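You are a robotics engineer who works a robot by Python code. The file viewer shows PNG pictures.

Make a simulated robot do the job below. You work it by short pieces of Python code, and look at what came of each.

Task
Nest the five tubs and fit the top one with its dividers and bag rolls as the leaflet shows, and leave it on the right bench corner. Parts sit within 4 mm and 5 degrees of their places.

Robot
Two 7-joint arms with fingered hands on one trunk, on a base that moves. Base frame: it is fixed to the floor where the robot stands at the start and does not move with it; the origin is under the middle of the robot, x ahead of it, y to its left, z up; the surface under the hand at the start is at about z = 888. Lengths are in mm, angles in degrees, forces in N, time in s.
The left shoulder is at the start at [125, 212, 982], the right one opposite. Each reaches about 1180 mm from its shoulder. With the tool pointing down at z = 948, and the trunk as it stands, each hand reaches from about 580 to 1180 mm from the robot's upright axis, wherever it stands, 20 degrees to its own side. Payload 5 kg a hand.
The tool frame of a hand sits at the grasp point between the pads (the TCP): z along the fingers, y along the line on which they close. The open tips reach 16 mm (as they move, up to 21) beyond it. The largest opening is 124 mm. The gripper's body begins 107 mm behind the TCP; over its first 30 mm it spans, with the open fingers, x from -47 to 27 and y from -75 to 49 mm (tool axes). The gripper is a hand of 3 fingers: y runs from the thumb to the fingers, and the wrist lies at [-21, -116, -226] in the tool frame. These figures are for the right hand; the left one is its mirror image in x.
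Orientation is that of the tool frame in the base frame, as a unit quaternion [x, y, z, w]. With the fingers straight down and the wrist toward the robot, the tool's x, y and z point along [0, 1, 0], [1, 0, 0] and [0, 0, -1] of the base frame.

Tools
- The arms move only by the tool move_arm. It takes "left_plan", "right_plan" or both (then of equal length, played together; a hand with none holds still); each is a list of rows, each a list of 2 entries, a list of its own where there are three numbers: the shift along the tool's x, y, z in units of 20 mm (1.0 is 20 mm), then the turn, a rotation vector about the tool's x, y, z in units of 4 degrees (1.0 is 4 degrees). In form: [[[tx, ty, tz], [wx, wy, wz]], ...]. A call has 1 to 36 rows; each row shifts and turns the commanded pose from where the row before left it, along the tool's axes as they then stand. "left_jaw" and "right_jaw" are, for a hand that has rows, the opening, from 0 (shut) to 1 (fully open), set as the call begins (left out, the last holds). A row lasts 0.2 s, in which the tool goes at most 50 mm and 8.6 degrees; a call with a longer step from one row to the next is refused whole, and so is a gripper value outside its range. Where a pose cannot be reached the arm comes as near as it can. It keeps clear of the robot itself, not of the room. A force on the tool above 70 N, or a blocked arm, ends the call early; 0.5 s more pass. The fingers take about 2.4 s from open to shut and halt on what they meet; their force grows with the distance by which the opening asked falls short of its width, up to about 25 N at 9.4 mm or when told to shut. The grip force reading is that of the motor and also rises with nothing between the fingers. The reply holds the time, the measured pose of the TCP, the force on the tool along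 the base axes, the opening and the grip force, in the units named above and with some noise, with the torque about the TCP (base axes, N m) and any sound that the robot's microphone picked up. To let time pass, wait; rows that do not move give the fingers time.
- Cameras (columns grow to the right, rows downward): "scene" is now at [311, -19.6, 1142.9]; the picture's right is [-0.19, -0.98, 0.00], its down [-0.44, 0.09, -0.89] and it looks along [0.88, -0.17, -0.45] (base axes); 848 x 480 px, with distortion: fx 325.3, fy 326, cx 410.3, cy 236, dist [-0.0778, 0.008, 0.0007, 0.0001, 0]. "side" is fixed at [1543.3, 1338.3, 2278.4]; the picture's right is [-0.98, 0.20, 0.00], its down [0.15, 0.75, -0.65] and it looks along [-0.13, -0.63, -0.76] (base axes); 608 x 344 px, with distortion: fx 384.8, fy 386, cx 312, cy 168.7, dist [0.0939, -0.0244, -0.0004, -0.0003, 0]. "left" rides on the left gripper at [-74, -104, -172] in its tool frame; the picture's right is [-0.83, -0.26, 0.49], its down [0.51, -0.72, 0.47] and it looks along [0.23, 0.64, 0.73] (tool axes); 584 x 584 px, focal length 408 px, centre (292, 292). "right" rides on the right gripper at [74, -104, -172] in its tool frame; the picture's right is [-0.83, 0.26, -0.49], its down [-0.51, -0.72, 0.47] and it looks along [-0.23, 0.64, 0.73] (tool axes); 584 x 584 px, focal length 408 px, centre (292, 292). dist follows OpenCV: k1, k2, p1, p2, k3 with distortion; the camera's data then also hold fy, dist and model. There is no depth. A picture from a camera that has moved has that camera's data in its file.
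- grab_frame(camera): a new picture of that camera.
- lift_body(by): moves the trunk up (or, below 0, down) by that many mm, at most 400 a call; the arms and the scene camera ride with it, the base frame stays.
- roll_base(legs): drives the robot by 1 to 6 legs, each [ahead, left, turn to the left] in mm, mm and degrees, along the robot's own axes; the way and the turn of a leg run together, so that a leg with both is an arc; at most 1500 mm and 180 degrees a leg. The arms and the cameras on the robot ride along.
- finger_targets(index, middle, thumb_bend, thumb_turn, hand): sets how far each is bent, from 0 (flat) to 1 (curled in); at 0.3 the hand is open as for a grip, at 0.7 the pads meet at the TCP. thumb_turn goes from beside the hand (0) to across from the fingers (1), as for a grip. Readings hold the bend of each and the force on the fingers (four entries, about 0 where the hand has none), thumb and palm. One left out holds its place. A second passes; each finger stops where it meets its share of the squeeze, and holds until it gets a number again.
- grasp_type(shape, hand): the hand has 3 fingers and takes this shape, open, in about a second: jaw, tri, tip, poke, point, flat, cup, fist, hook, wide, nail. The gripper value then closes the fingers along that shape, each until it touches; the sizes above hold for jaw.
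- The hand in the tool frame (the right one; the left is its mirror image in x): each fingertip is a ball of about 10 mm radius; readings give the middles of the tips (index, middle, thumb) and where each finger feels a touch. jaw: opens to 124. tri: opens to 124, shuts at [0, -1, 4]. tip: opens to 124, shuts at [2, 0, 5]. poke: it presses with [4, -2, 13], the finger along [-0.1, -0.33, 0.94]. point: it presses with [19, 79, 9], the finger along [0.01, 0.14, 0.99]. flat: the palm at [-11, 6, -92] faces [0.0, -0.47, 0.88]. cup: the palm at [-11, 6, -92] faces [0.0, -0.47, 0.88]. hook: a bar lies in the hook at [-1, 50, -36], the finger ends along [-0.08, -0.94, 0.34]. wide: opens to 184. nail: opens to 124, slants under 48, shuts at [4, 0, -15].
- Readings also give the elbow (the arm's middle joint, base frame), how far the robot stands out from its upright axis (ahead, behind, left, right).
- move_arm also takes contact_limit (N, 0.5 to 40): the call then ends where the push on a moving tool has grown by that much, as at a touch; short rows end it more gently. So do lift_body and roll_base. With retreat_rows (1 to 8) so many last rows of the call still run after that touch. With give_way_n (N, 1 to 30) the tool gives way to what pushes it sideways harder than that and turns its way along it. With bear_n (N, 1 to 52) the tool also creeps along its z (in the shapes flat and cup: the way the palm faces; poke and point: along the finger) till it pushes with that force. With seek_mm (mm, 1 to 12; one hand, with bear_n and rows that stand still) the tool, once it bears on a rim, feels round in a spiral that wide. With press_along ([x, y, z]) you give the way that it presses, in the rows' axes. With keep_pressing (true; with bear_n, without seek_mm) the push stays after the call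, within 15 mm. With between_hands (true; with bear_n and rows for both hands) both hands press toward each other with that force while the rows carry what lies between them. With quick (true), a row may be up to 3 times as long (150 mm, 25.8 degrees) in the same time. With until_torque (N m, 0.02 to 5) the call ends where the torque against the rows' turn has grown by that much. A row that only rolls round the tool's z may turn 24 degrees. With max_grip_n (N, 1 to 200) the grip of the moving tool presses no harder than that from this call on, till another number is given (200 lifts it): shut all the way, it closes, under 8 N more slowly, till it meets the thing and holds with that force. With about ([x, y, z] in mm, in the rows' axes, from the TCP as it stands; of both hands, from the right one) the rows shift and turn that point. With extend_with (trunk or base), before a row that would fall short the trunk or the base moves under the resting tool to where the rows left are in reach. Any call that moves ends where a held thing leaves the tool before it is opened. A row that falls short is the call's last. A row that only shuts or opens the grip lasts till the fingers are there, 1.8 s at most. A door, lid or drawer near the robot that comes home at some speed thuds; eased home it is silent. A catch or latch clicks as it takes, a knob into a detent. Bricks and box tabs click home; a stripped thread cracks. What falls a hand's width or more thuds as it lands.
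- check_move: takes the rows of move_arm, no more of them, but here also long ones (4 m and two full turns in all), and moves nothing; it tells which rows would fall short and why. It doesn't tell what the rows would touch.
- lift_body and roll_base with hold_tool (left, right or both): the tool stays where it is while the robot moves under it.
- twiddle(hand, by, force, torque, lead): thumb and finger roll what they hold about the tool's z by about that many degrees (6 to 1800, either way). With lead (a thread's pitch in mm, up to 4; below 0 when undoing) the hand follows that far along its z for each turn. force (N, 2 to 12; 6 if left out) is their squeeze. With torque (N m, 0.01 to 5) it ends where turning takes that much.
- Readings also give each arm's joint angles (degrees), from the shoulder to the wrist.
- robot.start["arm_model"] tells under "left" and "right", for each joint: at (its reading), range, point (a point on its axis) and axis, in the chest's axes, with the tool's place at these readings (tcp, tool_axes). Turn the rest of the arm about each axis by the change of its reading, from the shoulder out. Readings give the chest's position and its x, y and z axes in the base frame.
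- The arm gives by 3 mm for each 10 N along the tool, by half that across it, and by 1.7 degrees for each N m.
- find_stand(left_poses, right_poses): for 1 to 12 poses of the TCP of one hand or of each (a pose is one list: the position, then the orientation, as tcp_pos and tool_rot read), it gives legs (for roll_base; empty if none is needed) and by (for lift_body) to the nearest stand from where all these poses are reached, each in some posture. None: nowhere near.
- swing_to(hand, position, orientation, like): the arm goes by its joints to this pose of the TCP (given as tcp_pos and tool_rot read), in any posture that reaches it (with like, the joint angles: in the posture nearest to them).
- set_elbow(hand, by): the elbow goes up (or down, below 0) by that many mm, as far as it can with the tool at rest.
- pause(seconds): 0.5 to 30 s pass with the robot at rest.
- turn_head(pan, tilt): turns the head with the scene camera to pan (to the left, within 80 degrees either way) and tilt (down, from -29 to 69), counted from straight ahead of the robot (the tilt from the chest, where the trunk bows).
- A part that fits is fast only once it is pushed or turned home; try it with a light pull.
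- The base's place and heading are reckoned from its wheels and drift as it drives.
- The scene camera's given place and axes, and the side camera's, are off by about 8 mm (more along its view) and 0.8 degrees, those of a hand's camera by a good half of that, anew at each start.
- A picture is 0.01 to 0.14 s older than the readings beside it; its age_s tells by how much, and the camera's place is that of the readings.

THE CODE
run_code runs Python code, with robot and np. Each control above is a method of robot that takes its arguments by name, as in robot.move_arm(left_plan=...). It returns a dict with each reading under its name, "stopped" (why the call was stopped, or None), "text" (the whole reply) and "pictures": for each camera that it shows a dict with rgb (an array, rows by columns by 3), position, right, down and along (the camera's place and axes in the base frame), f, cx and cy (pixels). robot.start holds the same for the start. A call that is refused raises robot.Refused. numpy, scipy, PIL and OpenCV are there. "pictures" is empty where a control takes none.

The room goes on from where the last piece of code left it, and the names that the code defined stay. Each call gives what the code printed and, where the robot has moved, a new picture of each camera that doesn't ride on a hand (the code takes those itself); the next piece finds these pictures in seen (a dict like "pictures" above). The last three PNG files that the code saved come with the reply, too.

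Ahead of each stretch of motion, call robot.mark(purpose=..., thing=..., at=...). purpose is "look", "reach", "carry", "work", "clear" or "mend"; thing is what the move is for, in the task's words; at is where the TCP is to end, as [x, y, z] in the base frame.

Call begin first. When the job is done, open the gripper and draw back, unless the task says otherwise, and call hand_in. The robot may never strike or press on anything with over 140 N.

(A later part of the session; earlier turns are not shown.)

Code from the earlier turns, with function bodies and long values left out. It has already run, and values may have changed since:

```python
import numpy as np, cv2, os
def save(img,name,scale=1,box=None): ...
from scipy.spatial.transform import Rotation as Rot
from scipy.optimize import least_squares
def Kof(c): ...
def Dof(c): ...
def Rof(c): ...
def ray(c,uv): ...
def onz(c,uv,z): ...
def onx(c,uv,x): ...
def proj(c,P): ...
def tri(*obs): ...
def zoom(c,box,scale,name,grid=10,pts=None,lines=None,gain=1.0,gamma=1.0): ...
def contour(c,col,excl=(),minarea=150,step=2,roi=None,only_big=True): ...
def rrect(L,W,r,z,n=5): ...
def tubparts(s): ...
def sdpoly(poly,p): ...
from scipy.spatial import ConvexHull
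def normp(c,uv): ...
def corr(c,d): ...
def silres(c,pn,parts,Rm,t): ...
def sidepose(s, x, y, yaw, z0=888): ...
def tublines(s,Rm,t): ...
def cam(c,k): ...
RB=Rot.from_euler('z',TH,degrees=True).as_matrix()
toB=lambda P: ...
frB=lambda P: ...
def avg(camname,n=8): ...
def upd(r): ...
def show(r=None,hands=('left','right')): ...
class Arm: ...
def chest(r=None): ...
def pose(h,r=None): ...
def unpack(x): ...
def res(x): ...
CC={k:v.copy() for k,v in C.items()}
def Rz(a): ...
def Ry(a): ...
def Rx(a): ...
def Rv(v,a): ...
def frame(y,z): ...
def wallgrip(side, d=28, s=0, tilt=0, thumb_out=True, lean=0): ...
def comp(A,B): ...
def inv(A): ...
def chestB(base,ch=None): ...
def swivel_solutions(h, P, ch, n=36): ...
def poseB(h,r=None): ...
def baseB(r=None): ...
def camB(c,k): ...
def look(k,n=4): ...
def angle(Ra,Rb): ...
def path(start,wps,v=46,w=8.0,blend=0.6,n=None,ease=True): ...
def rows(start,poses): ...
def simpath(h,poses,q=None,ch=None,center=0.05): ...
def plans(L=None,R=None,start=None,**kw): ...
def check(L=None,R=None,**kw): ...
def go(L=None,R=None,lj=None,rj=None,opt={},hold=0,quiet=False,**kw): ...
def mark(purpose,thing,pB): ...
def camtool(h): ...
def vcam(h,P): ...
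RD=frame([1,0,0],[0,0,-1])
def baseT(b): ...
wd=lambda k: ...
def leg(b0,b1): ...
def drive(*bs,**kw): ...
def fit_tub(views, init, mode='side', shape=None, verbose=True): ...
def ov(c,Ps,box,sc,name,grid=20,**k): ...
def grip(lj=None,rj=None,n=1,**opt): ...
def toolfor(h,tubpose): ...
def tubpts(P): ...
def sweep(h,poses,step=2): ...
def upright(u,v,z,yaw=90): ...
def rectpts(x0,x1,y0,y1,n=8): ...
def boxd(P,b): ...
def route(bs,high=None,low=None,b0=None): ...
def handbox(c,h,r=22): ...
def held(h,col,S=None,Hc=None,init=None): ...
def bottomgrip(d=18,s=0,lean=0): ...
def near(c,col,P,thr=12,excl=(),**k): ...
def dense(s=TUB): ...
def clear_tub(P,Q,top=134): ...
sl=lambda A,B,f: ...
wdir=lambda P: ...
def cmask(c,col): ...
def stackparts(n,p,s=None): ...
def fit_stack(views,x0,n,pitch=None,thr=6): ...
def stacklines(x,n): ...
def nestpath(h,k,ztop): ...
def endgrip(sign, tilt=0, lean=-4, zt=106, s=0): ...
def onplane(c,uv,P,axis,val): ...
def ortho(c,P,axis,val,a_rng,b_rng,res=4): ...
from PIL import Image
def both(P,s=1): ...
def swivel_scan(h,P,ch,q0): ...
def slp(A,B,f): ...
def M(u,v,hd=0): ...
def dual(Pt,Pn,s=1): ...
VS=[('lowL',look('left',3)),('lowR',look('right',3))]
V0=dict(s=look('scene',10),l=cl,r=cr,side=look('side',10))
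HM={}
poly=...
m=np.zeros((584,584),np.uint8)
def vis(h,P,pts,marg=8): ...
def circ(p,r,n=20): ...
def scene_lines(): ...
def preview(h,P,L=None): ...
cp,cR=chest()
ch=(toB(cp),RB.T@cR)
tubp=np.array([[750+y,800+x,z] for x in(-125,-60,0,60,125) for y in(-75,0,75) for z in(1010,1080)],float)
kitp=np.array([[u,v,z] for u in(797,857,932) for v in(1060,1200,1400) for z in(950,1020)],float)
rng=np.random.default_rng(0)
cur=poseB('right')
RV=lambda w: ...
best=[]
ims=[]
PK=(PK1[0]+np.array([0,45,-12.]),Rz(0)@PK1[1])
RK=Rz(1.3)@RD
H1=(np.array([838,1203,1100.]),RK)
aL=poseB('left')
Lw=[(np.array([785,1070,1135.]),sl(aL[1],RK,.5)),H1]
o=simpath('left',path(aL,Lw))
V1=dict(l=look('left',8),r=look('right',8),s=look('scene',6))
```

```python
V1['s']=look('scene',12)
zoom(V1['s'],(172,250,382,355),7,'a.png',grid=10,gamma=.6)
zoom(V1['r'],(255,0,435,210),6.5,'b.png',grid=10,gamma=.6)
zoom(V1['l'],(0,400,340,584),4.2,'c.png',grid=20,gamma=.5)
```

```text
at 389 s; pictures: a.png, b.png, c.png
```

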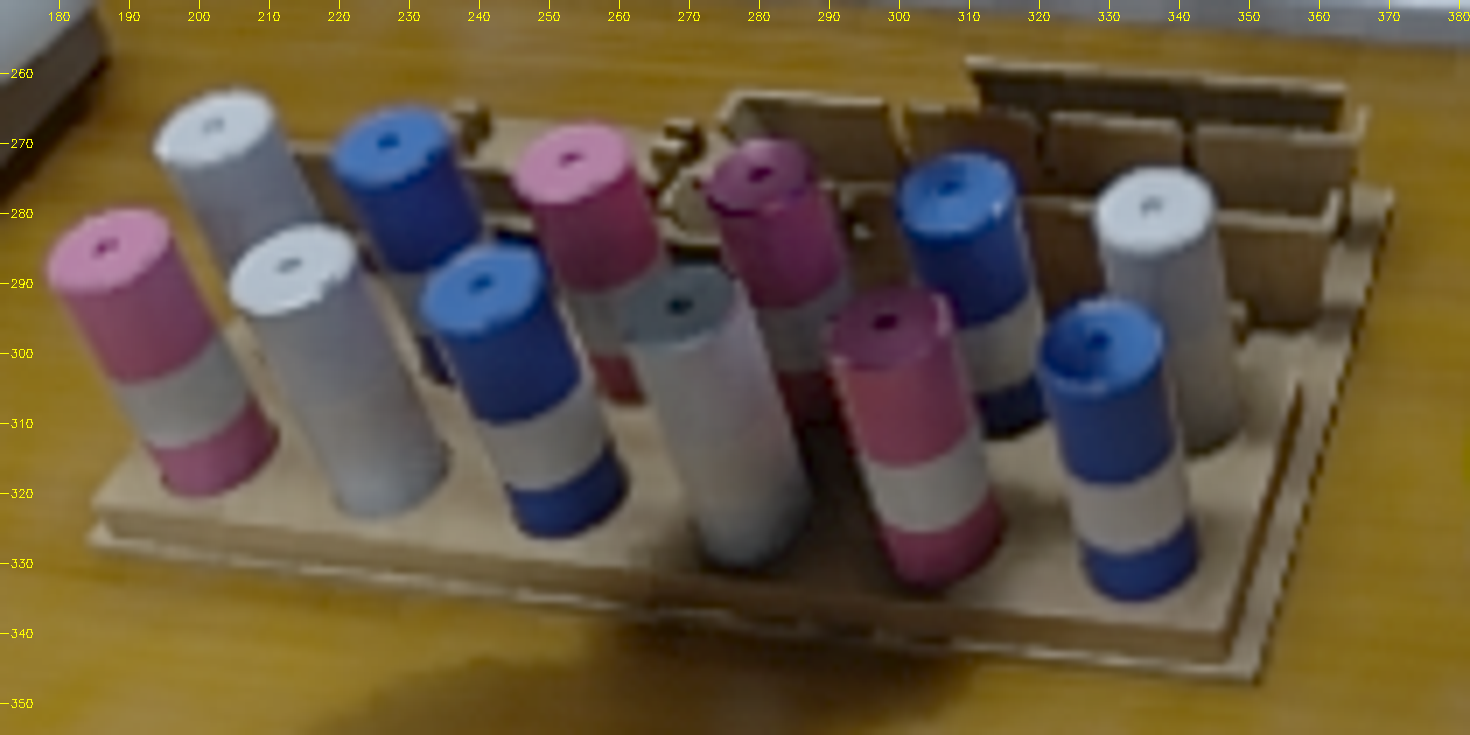

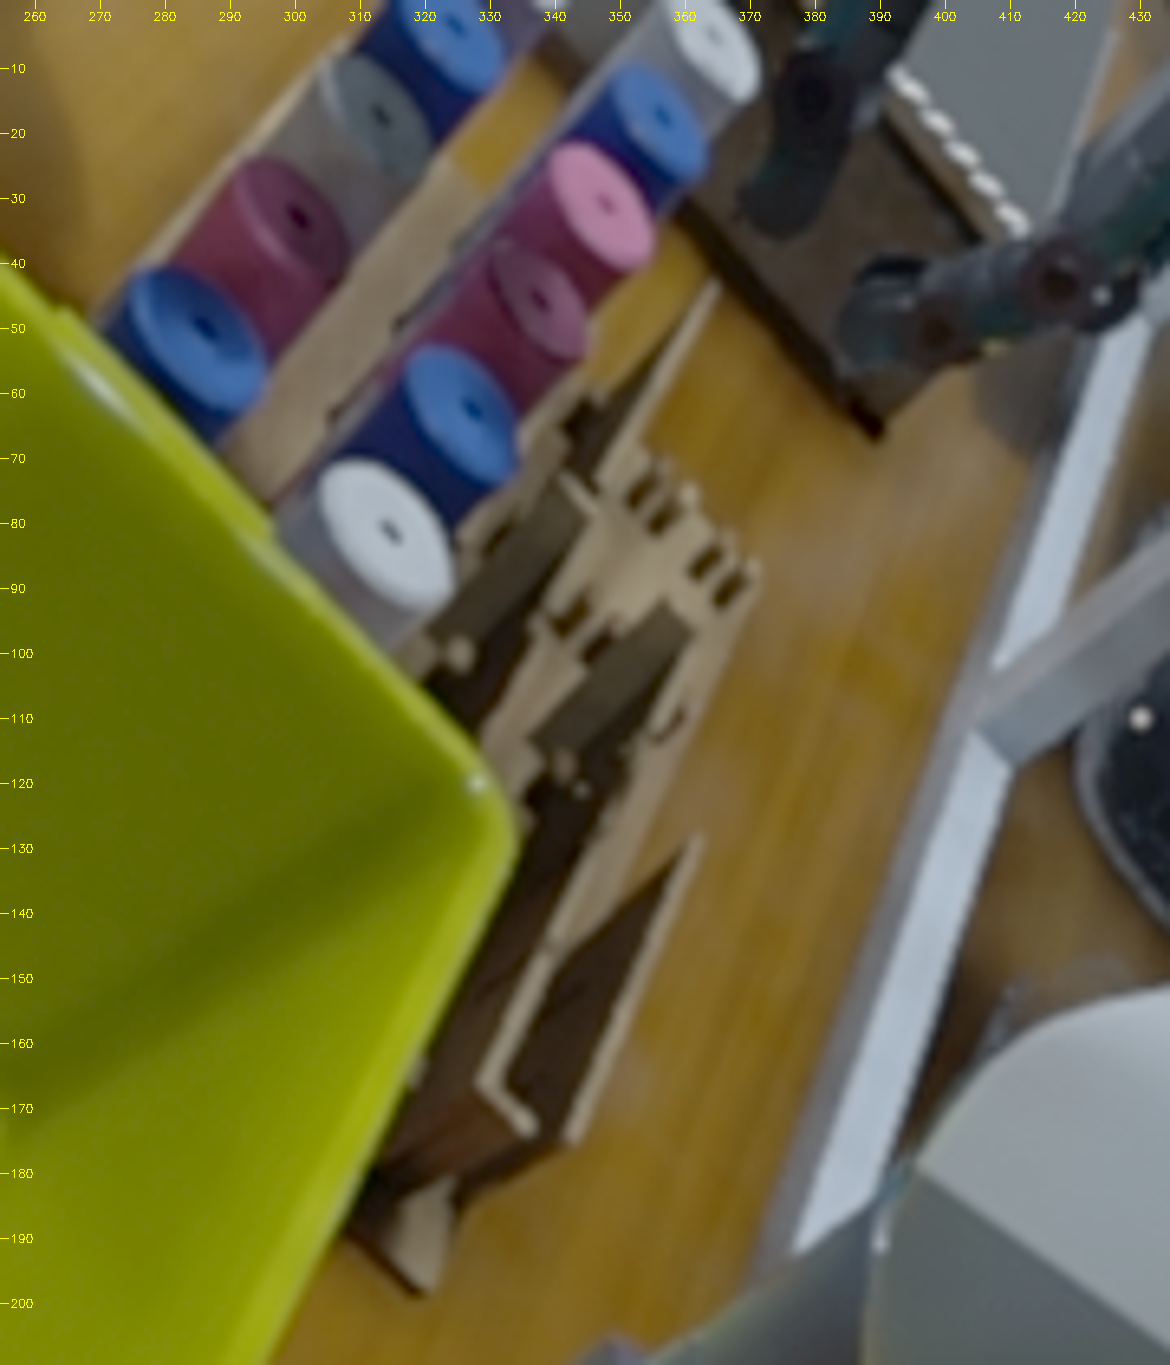

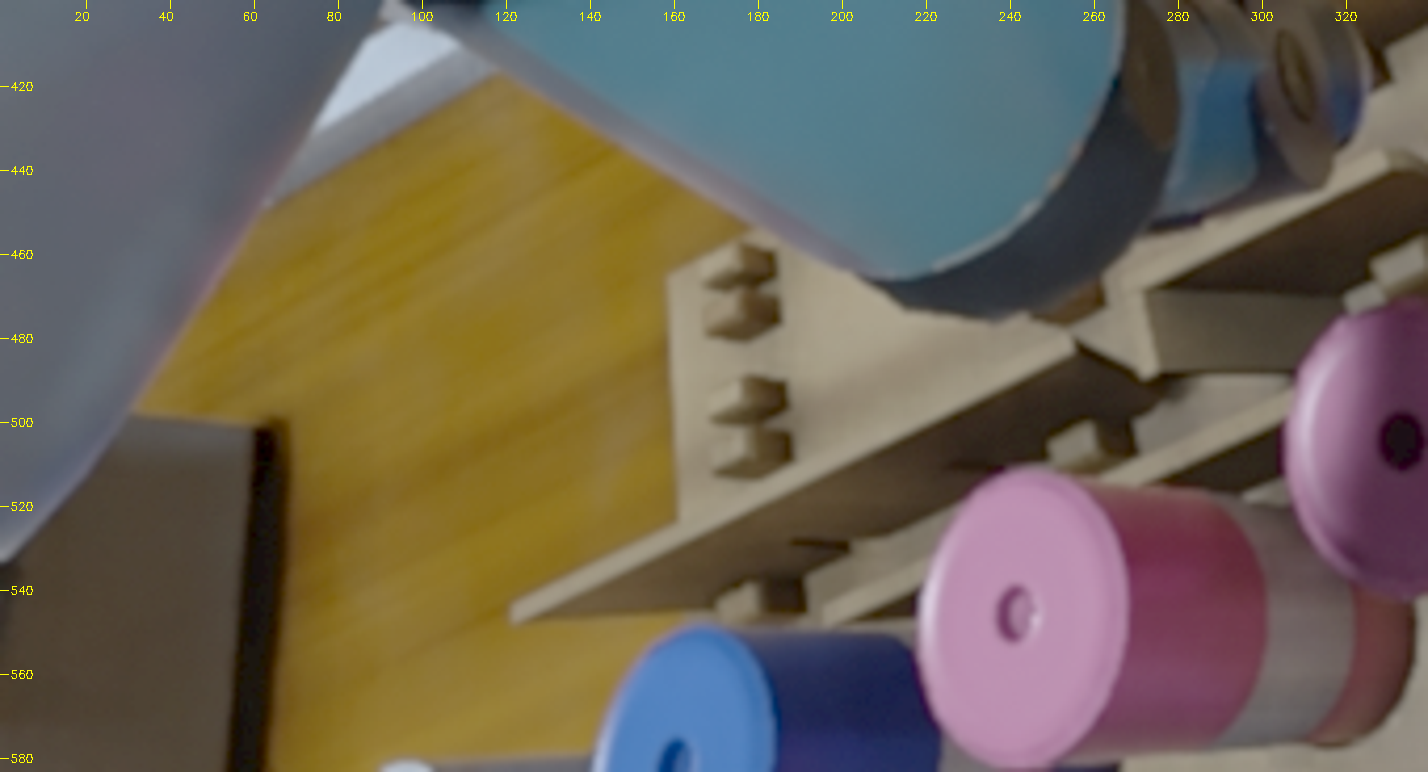

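```python
VW={'s1':V1['s'],'l1':V1['l'],'r1':V1['r'],'l0':V0['l'],'r0':V0['r'],'lL':VS[0][1],'rL':VS[1][1]}
OB={'s1':dict(f0=(328.4,298.2),f1=(297.9,295.4),f2=(268.8,293.1),f3=(240.2,290.1),f4=(212.9,287.4),f5=(186.8,284.6),b0=(336.1,278.8),b1=(307.2,276.2),b2=(280.1,274.2),b3=(253.4,271.9),b4=(226.9,269.6),b5=(201.9,267.4),CL=(309.5,258.2),CR=(363.6,262.4),L2L=(276.5,263.1),L2R=(365.4,268.8),L1R=(361.8,280.8)),
'r1':dict(f0=(285.7,49.3),f1=(300.7,32.7),f2=(313.1,17.3),f3=(325,3.5),b0=(314.8,81.2),b1=(327.1,62.3),b2=(337.7,45.7),b3=(347.7,30.9),b4=(356.5,17.3),b5=(364.3,5.2),CL=(362.3,128),CR=(342.5,175),L2R=(329.3,166.1),L2Rf=(336.5,173.7),L2L=(360.7,95.7),L1L=(345.6,77.7),L1Lf=(341,72.6),AL=(365,43.3),AR=(346.5,72.6)),
'l1':dict(b0=(560.1,402.9),b1=(439.2,457.6),b2=(333.3,504.2),b3=(241.7,545.4),CL=(326.1,348.3),CR=(483.3,258.6),L2R=(517,276.7),L2Rf=(503.3,261.4),L1R=(557.9,323.3),L1L=(266.6,466.9),L1Lf=(273.3,488.8),AL=(121.4,545.9),AR=(255,481.2))}
def withcc(c,d,dv=None):
    c2=corr(c['raw'],d)
    if dv is not None: c2=corr(c2,dv)
    c2=dict(c2)
    for a in('position','right','down','along'): c2[a]=toB(c2[a])
    for a in('raw','k','state'): c2[a]=c[a]
    return c2
x0=np.array([750.2,799.3,91.2,13.9]); CT={}
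ims=[]
for n in('s1','r1','l0','r0','lL','rL'):
    c=VW[n]; roi=(375,245,555,385) if n=='s1' else (0,0,337,320) if n=='r1' else None
    p=contour(c,'red+blue+mag+green+olive',roi=roi,step=3)
    if n!='s1':
        i=p.round().astype(int); p=p[cv2.dilate(HM[c['k']],np.ones((25,25),np.uint8))[i[:,1],i[:,0]]==0]
    pn=normp(c,p); rs=silres(c,pn,stackparts(5,13.9),Rz(x0[2]),np.r_[x0[:2],888]); k=np.abs(rs)<(4 if n=='s1' else 9)
    CT[n]=pn[k]; print(n,len(p),k.sum(),np.median(np.abs(rs[k])).round(1))
    im=c['rgb'].copy()
    for L in stacklines(x0,5): cv2.polylines(im,[(proj(c,L)*4).round().astype(np.int32)],False,(0,255,255),1,cv2.LINE_AA,2)
    for q in p[k]: cv2.circle(im,tuple(q.round().astype(int)),1,(255,0,0),-1)
    ims.append(cv2.resize(im[240:390,385:555],(584,584)) if n=='s1' else im)
Image.fromarray(np.vstack([np.hstack(ims[:3]),np.hstack(ims[3:])])).save('a.png')
```

```text
s1 161 144 1.6
r1 319 278 2.9
l0 424 201 1.6
r0 228 202 3.0
lL 257 123 1.1
rL 325 114 1.1
at 389 s; pictures: a.png
```

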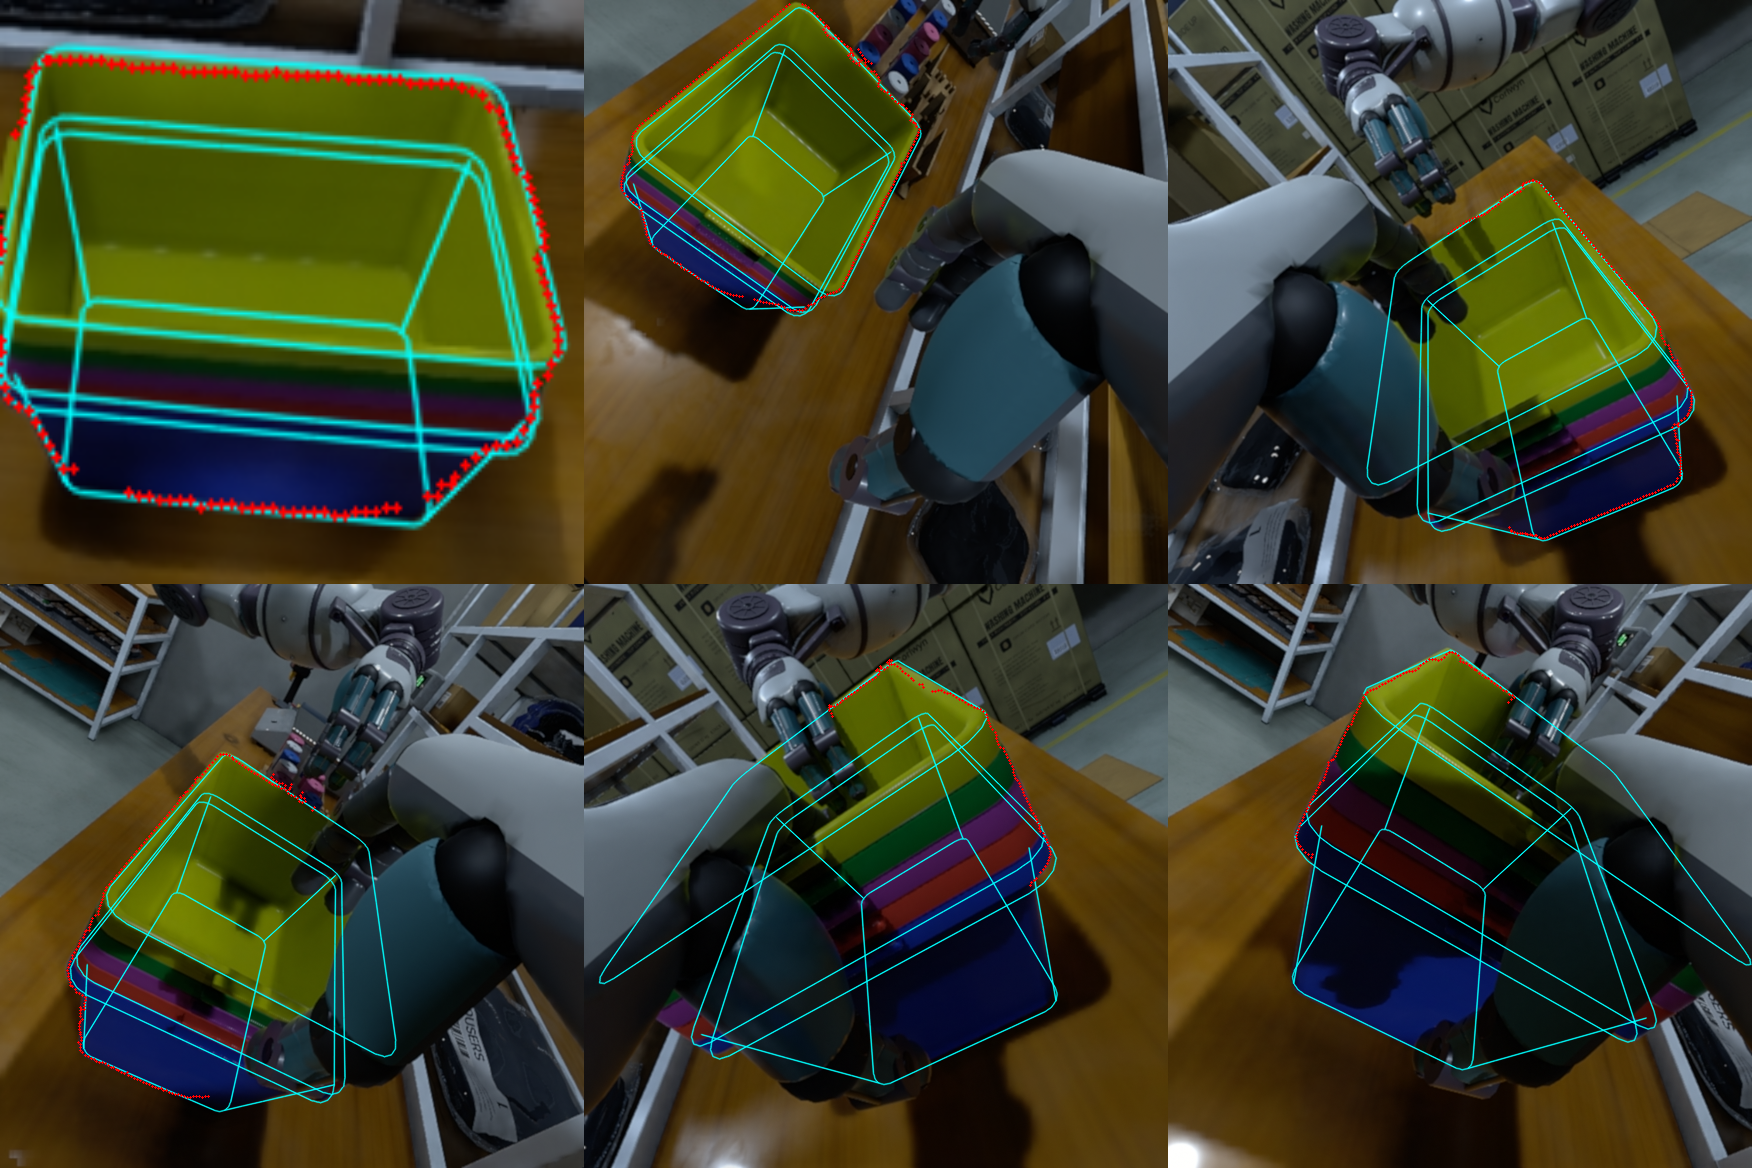

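```python
from scipy.ndimage import map_coordinates, gaussian_filter
def edgefind(c,uv,nrm,rad=3.0,minG=3,along=1.5):
    img=c.setdefault('_f',gaussian_filter(c['rgb'].astype(float),(0.5,0.5,0)))
    s=np.arange(-rad-.5,rad+.51,.25); tng=np.c_[-nrm[:,1],nrm[:,0]]; prof=0
    for a in(-along,0,along):
        Q=uv[:,None]+nrm[:,None]*s[None,:,None]+tng[:,None]*a
        prof=prof+np.stack([map_coordinates(img[...,k],[Q[...,1],Q[...,0]],order=1,mode='nearest') for k in range(3)],-1)/3
    g=np.linalg.norm(prof[:,4:]-prof[:,:-4],axis=2); sg=s[2:-2]; i=g.argmax(1); ok=(i>0)&(i<len(sg)-1)&(g.max(1)>minG)
    w=np.clip(g-0.7*g.max(1,keepdims=True),0,None)*(np.abs(sg[None]-sg[i][:,None])<1.6); off=(w*sg).sum(1)/np.maximum(w.sum(1),1e-9)
    return uv+nrm*off[:,None],ok,g.max(1)
def silpts(c,x,n=5,step=4):
    parts=stackparts(n,x[3]); Rm=Rz(x[2]); t=np.r_[x[:2],888]; out=[];nr=[]
    for P in parts:
        W=P@Rm.T+t; Q=(W-c['position'])@Rof(c); q=Q[:,:2]/Q[:,2:]; hv=ConvexHull(q).vertices
        for a,b in zip(hv,np.roll(hv,-1)):
            A_,B_=proj(c,W[a]),proj(c,W[b]); m=int(np.linalg.norm(B_-A_)/step)
            if m<3: continue
            f=(np.arange(m)+.5)/m; uv=proj(c,W[a]+f[:,None]*(W[b]-W[a])); d=(B_-A_)/np.linalg.norm(B_-A_)
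            out.append(uv); nr.append(np.tile([d[1],-d[0]],(m,1)))
    uv=np.concatenate(out); nr=np.concatenate(nr); hh,ww=c['rgb'].shape[:2]
    k=(uv[:,0]>6)&(uv[:,1]>6)&(uv[:,0]<ww-6)&(uv[:,1]<hh-6); uv,nr=uv[k],nr[k]
    k=silres(c,normp(c,uv),parts,Rm,t)>-.5
    if c['k']!='scene':
        i=uv.round().astype(int); k&=cv2.dilate(HM[c['k']],np.ones((25,25),np.uint8))[i[:,1],i[:,0]]==0
    return uv[k],nr[k]
SIG={'scene':np.array([7,7,11,.7,.7,.7]),'left':np.array([4,4,6,.45,.45,.45]),'right':np.array([4,4,6,.45,.45,.45])}
CAMS=['scene','left','right']; SV=np.array([.4,.4,.4,.07,.07,.07])
def BA(VW,OB,CT,X0,CC0,xs0,kin=None,verbose=True,flat=()):
    vs=list(VW); ks=list(X0)
    def unpack(x):
        cc={k:x[6*i:6*i+6] for i,k in enumerate(CAMS)}; dv={n:x[18+6*i:24+6*i] for i,n in enumerate(vs)}; o=18+6*len(vs)
        return cc,dv,x[o:o+4],{k:x[o+4+3*i:o+7+3*i] for i,k in enumerate(ks)}
    def f(x,parts=False):
        cc,dv,xs_,X=unpack(x); R={}
        R['prior']=np.concatenate([cc[k]/SIG[k] for k in CAMS]+[dv[n]/SV for n in vs]+[[(xs_[3]-13.9)/.2]])
        if kin is not None: R['kin']=(xs_[:3]-kin)/np.array([2,2,.7])
        for g in flat: z=np.array([X[k][2] for k in g]); R['flat'+g[0]]=(z-z.mean())/.3
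        for n in vs:
            c=withcc(VW[n],cc[VW[n]['k']],dv[n])
            if n in OB: R[n+'p']=(proj(c,np.array([X[k] for k in OB[n]]))-np.array(list(OB[n].values()))).ravel()/(.35 if VW[n]['k']=='scene' else .6)
            if n in CT: R[n+'e']=silres(c,CT[n],stackparts(5,xs_[3]),Rz(xs_[2]),np.r_[xs_[:2],888])/((.5 if VW[n]['k']=='scene' else 1.)*np.sqrt(len(CT[n])/15))
        return R if parts else np.concatenate(list(R.values()))
    x=np.concatenate([CC0[k] for k in CAMS]+[np.zeros(6*len(vs)),xs0]+[X0[k] for k in ks])
    so=least_squares(f,x,loss='soft_l1',f_scale=1.5,max_nfev=30); cc,dv,xs_,X=unpack(so.x)
    if verbose:
        print({k:round(float(np.sqrt(np.mean(v**2))),2) for k,v in f(so.x,True).items()})
        for k in CAMS: print(k,np.round(cc[k],2).tolist())
        print('stack',np.round(xs_,2).tolist())
    return cc,dv,xs_,X,so
keys=sorted({k for o in OB.values() for k in o}); X0={}
for k in keys:
    n=[n for n in OB if k in OB[n]]; X0[k]=onz(VW[n[0]],OB[n[0]][k],1020 if k[0] in'fb' else 960)
    if len(n)<2 and k[0] not in 'fb':
        del X0[k]; del OB[n[0]][k]
FL=[[k for k in X0 if k[0] in 'fb'],[k for k in X0 if k[0]=='L'],[k for k in X0 if k[0] in'CA']]
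cc=dict(CC); xs_=x0.copy(); dv={n:np.zeros(6) for n in VW}
for it,rad in enumerate((6,3)):
    CT={}
    for n in('s1','r1','l0','r0','lL','rL'):
        c=withcc(VW[n],cc[VW[n]['k']],dv[n]); uv,nr=silpts(c,xs_); e,ok,g=edgefind(c,uv,nr,rad if n!='s1' else 2.5); CT[n]=normp(c,e[ok])
    cc,dv,xs_,X,so=BA(VW,OB,CT,X0,cc,xs_,kin=np.array([750.2,799.3,91.2]),flat=FL); X0=X
for k in X: print(k,X[k].round(1),end='; ')
sdv=np.sqrt(np.diag(np.linalg.inv(so.jac.T@so.jac))); print(); print(sdv[:18].round(2).tolist())
```

```text
{'prior': 0.55, 'kin': 0.55, 'flatb0': 0.17, 'flatL1L': 0.1, 'flatAL': 0.15, 's1p': 0.64, 's1e': 0.77, 'l1p': 0.29, 'r1p': 0.71, 'r1e': 0.37, 'l0e': 0.26, 'r0e': 0.38, 'lLe': 0.43, 'rLe': 0.42}
scene [-8.05, -2.2, -4.8, -0.16, 0.17, -0.6]
left [-1.76, -2.57, -0.43, 0.24, -0.2, 0.02]
right [-2.8, 4.99, 1.78, -0.11, 0.25, -0.2]
stack [749.61, 798.6, 91.78, 13.98]
{'prior': 0.54, 'kin': 0.61, 'flatb0': 0.16, 'flatL1L': 0.09, 'flatAL': 0.16, 's1p': 0.62, 's1e': 0.42, 'l1p': 0.29, 'r1p': 0.7, 'r1e': 0.21, 'l0e': 0.24, 'r0e': 0.21, 'lLe': 0.28, 'rLe': 0.37}
scene [-7.13, -2.27, -4.56, -0.19, 0.14, -0.56]
left [-1.19, -2.72, -1.1, 0.2, -0.18, 0.03]
right [-3.05, 4.41, 2.42, -0.08, 0.24, -0.21]
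stack [749.02, 799.35, 91.81, 13.98]
AL [ 845.9 1475.9  956.8]; AR [ 848.4 1318.1  956.8]; CL [ 932.9 1217.8  956.8]; CR [ 938.1 1060.6  956.7]; L1L [ 855.  1303.9  957.3]; L1Lf [ 836.6 1301.8  957.2]; L1R [ 860.9 1048.1  957.2]; L2L [ 898.8 1302.2  957.2]; L2R [ 908.5 1049.3  957.3]; L2Rf [ 926.6 1049.9  957.2]; b0 [ 796.6 1087.9 1021.6]; b1 [ 794.9 1157.6 1021.6]; b2 [ 793.7 1227.4 1021.6]; b3 [ 792.2 1296.7 1021.6]; b4 [ 790.8 1367.5 1021.5]; b5 [ 789.2 1436.8 1021.5]; f0 [ 734.  1086.6 1021.7]; f1 [ 733.6 1157.2 1021.5]; f2 [ 731.4 1226.1 1021.5]; f3 [ 730.7 1296.8 1021.5]; f4 [ 728.5 1365.9 1021.6]; f5 [ 727.4 1435.2 1021.6]; 
[3.22, 3.12, 1.49, 0.24, 0.24, 0.15, 1.27, 1.02, 0.96, 0.17, 0.19, 0.15, 1.47, 1.27, 1.07, 0.13, 0.13, 0.15]
at 389 s; pictures: none, as the robot has not moved
```

```python
CC.update(cc); XK=X; XS=xs_.copy()
for n in VW: VW[n]=withcc(VW[n],CC[VW[n]['k']],dv[n])
def ogrid(c,P,axis,val,a_rng,b_rng,res=4,step=20,gamma=.55,lines=True):
    im,A_,B_=ortho(c,P,axis,val,a_rng,b_rng,res); im=np.clip(255*(im/255.)**gamma,0,255).astype(np.uint8).copy()
    for a in range(int(np.ceil(min(a_rng)/step)*step),int(max(a_rng)),step):
        X_=int(round(abs(a-a_rng[0])*res)); cv2.line(im,(X_,0),(X_,10),(255,255,0),1); cv2.putText(im,str(a),(X_-12,22),0,.38,(255,255,0),1)
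        if lines:
            for b in range(int(np.ceil(min(b_rng)/step)*step),int(max(b_rng)),step): cv2.circle(im,(X_,int(round(abs(b-b_rng[0])*res))),1,(0,255,255),-1)
    for b in range(int(np.ceil(min(b_rng)/step)*step),int(max(b_rng)),step):
        Y_=int(round(abs(b-b_rng[0])*res)); cv2.line(im,(0,Y_),(10,Y_),(255,255,0),1); cv2.putText(im,str(b),(12,Y_+4),0,.38,(255,255,0),1)
    return im
def dframe(a,b):
    # frame of a divider: origin at the middle of its top edge, x to the right end, y away from the robot
    x=(b-a)*[1,1,0]; x/=np.linalg.norm(x); z=np.array([0,0,1.]); return (a+b)/2,np.c_[x,np.cross(z,x),z]
DF={'L1':dframe(XK['L1L'],XK['L1R']),'L2':dframe(XK['L2L'],XK['L2R']),'C':dframe(XK['CL'],XK['CR']),'A':dframe(XK['AL'],XK['AR'])}
l1=VW['l1']
ims=[ogrid(l1,DF[k],1,-1.8,(-140,140),(12,-75),4.5,10) for k in('L1','L2','A')]
Image.fromarray(np.vstack(ims)).save('a.png')
Image.fromarray(ogrid(l1,DF['L1'],2,0,(-320,140),(100,-60),3.6,10)).save('b.png')
```

```text
at 389 s; pictures: a.png, b.png
```

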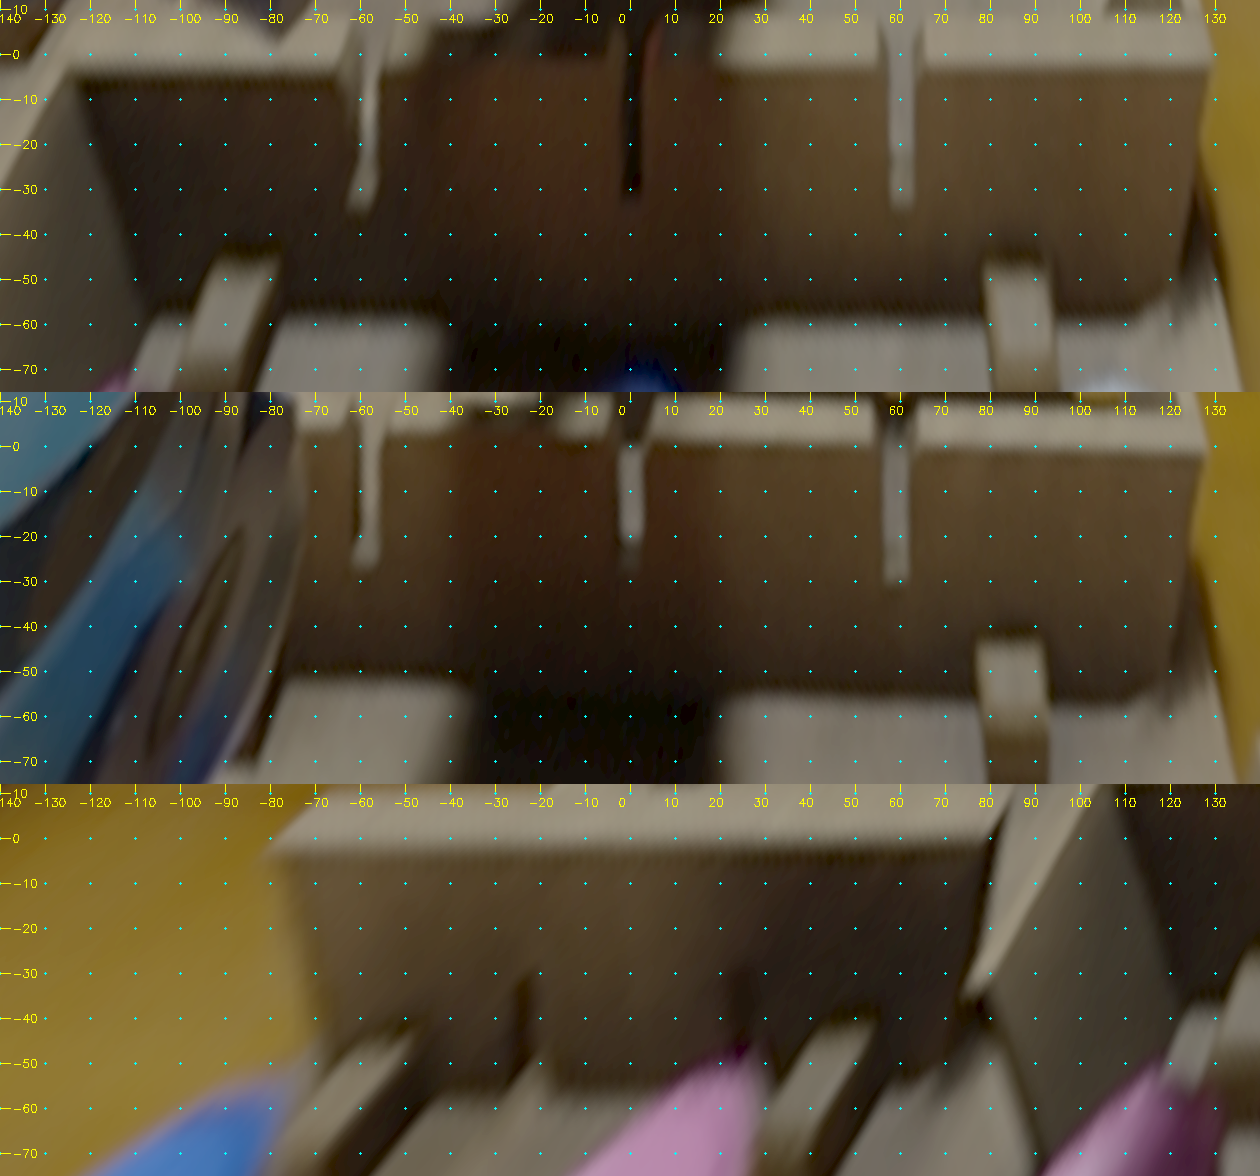

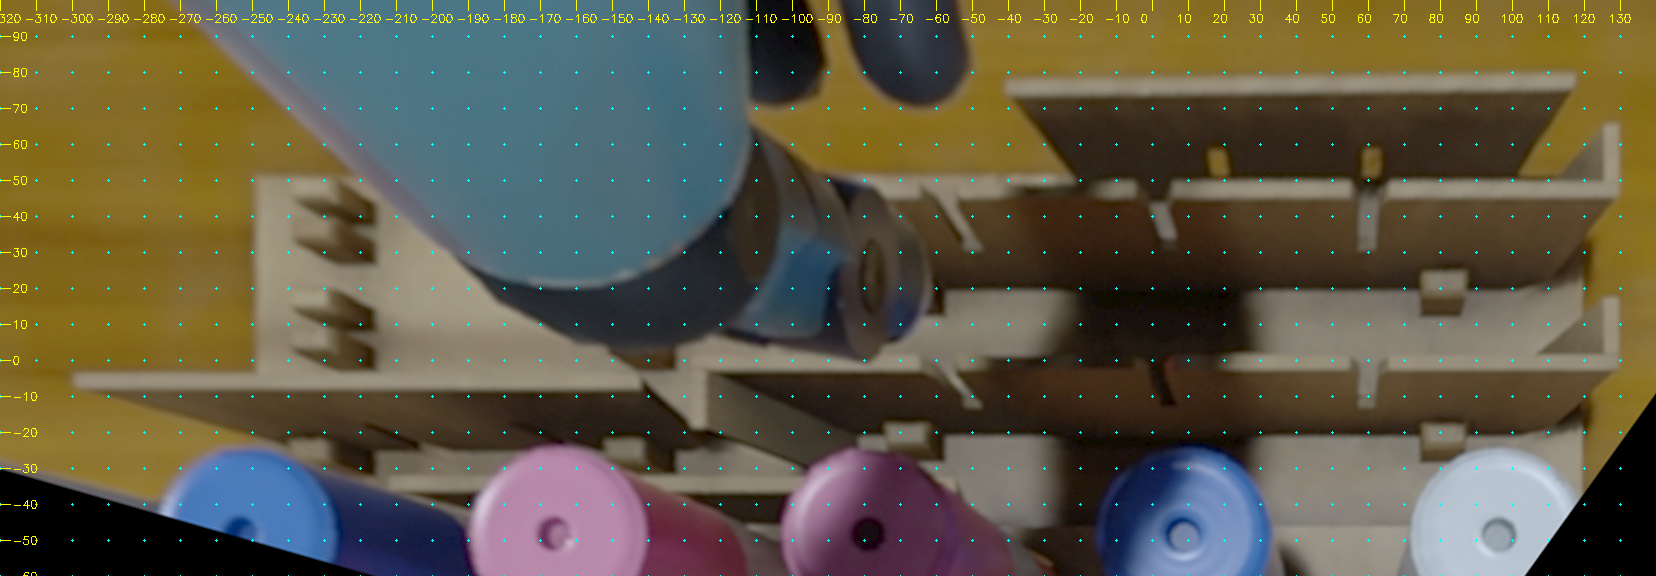

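```python
def handpose(c,h): st=c['state']; return (toB(st[h+'_tcp_pos']),RB.T@Rot.from_quat(st[h+'_tool_rot']).as_matrix())
P=handpose(l1,'left'); print(l1['state']['left_fingertips'])
def sph(c,p,r,n=40):
    d=p-c['position']; D=np.linalg.norm(d); d/=D; a=np.cross(d,[0,0,1.]); a/=np.linalg.norm(a); b=np.cross(d,a); t=np.linspace(0,2*np.pi,n)
    return proj(c,p-d*r*r/D+np.sqrt(r*r-(r*r/D)**2)*(np.outer(np.cos(t),a)+np.outer(np.sin(t),b)))
TH_=[(0,-45,-108,17),(0,-45,-90,18.5),(0,-45,-72,17.5),(0,-45,-55,14),(0,-31,-18,11),(0,-18.5,4,10)]
FI_=[(x,y,z,r) for x in(-8.5,15.5) for y,z,r in((37,-97,12),(42,-45,11),(31,-16,10),(18.5,5,10))]
def handcirc(c,P,S): return [sph(c,P[0]+P[1]@np.array(s[:3],float),s[3]) for s in S]
zoom(l1,(60,160,350,500),3.4,'a.png',grid=20,gamma=.6,lines=handcirc(l1,P,TH_+FI_))
s1=VW['s1']
zoom(s1,(250,165,325,260),10,'b.png',grid=10,gamma=.5,lines=handcirc(s1,P,TH_))
r1=VW['r1']
zoom(r1,(350,0,480,80),9,'c.png',grid=10,gamma=.5,lines=handcirc(r1,P,TH_+FI_))
```

```text
[[-8.9, 16.5, 5.0], [15.3, 17.9, 4.3], [-0.2, -19.1, 3.8]]
at 389 s; pictures: a.png, b.png, c.png
```

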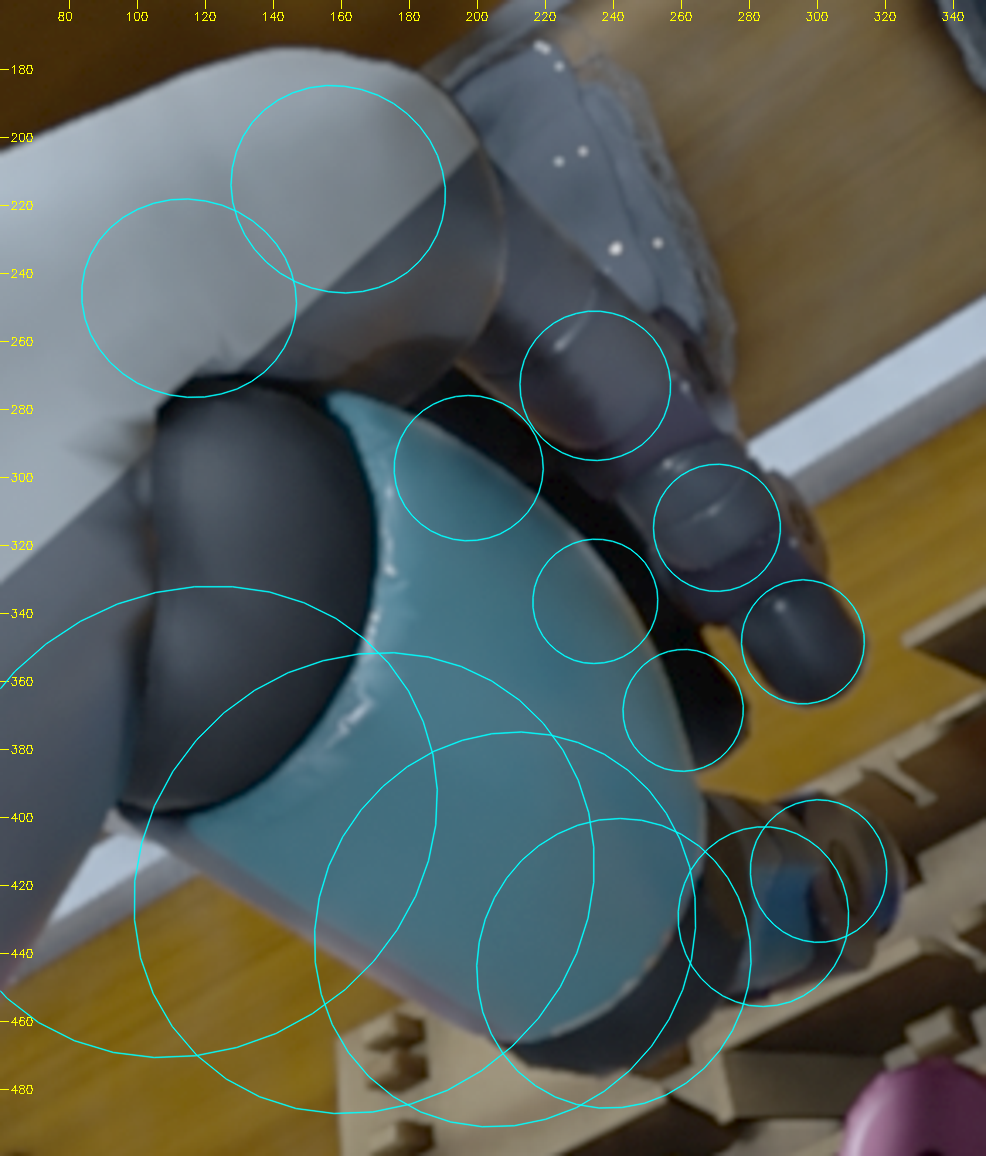

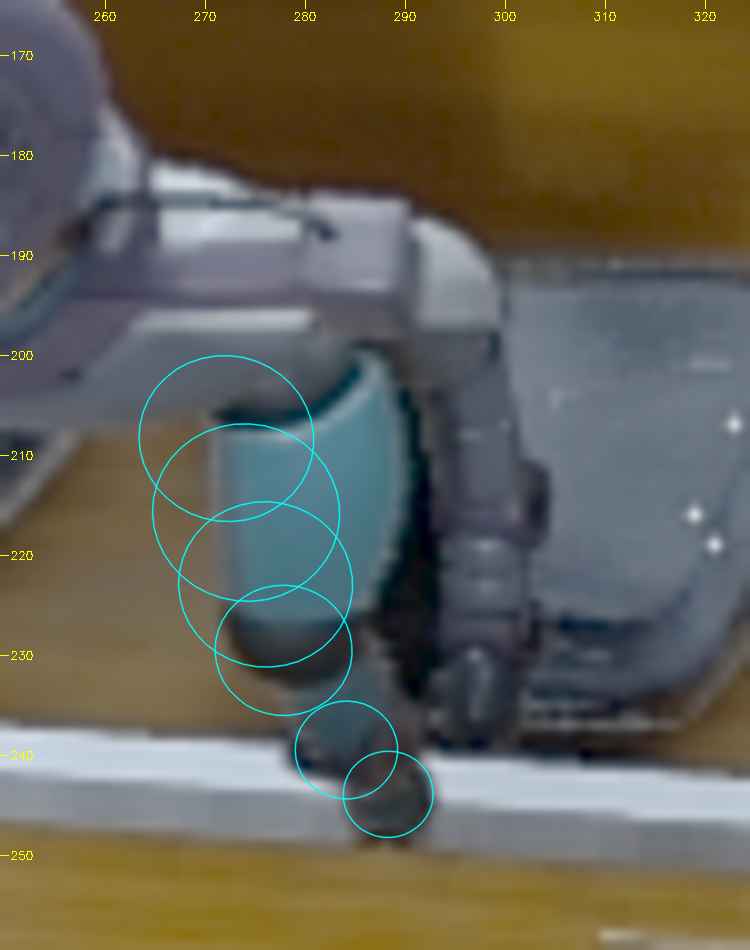

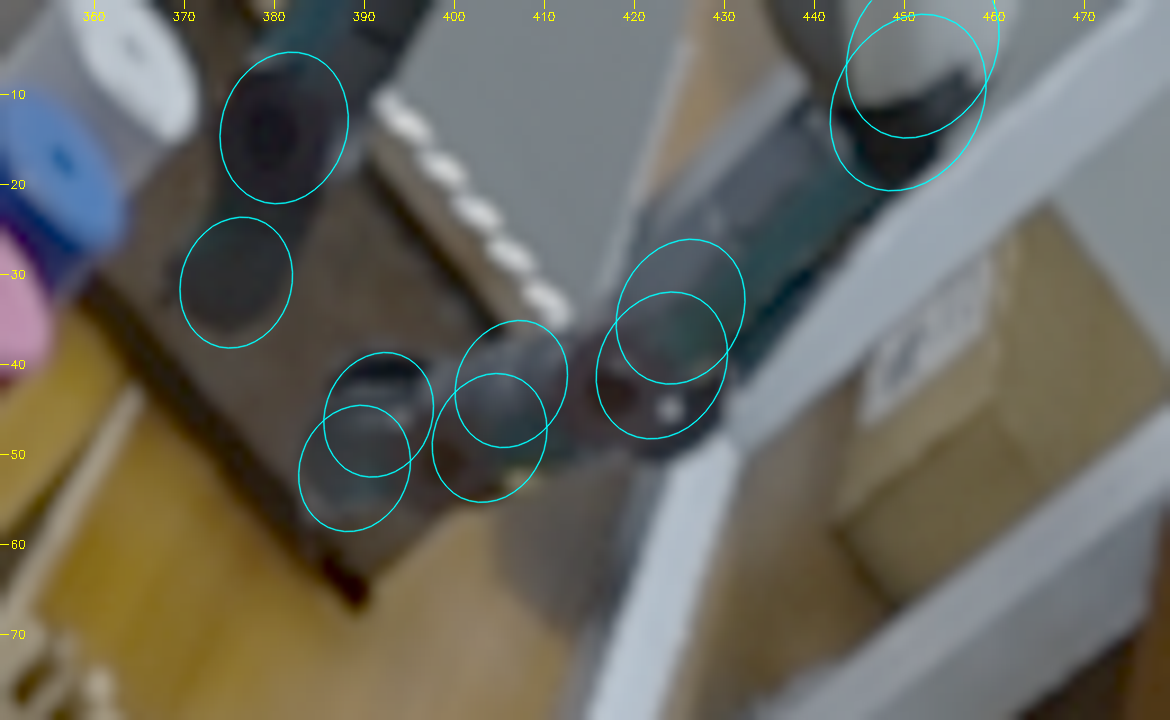

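```python
ptsl=np.array([(92,400),(120,416.5),(150,434),(180,451),(205,466),(225,475),(245,474.5),(265,464),(185,284),(215,303),(240,335),(258,370),(267,402)],float)
ptss=np.array([(271,207),(271.3,213),(271.5,218),(272,227),(275,231.5),(279,233),(289.5,204),(290.7,211),(289,221),(286,228)],float)
def S3(x): return [(x[0],x[1],-103,x[2]),(x[3],x[4],-85,x[5]),(x[6],x[7],x[9],x[8])]
def hullres(c,P,S,pts):
    q=np.concatenate(handcirc(c,P,S)); return sdpoly(q[ConvexHull(q).vertices],pts)
def f(x):
    return np.r_[hullres(l1,P,S3(x),ptsl)/2,hullres(s1,P,S3(x),ptss)/.7,(x[[1,4,7]]+45)/3,(x[9]+58)/4,(x[2]-x[5])/3]
so=least_squares(f,[-12,-45,18,-12,-45,18,-6,-45,13,-58]); print(np.round(S3(so.x),1),np.round(so.fun,1))
TH_=S3(so.x)+[(-1,-32,-18,11.5),(0,-18.5,4,10)]
zoom(l1,(60,160,350,500),3,'a.png',grid=20,gamma=.6,lines=handcirc(l1,P,TH_))
zoom(s1,(250,165,325,260),10,'b.png',grid=10,gamma=.5,lines=handcirc(s1,P,TH_))
s0_=withcc(V0['s'],CC['scene']); P0=handpose(s0_,'left')
zoom(s0_,(310,180,430,290),8,'c.png',grid=10,gamma=.5,lines=handcirc(s0_,P0,TH_[:1]+[(0,-49.3,3.5,10),(-8,48,5,10),(15.5,48,5,10)]))
```

```text
[[ -12.2  -36.2 -103.    19.7]
 [ -10.7  -42.5  -85.    16.6]
 [  -4.   -45.3  -62.1   13.3]] [ 2.9 -1.4 -0.9 -0.3  0.5  0.2 -0.2  0.4  0.4 -1.3  0.  -0.3 -1.3 -1.3 -1.1 -0.6  0.3 -0.6 -0.2  1.1  1.5  2.1  1.   2.9  0.8 -0.1 -1.   1.1]
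at 389 s; pictures: a.png, b.png, c.png
```

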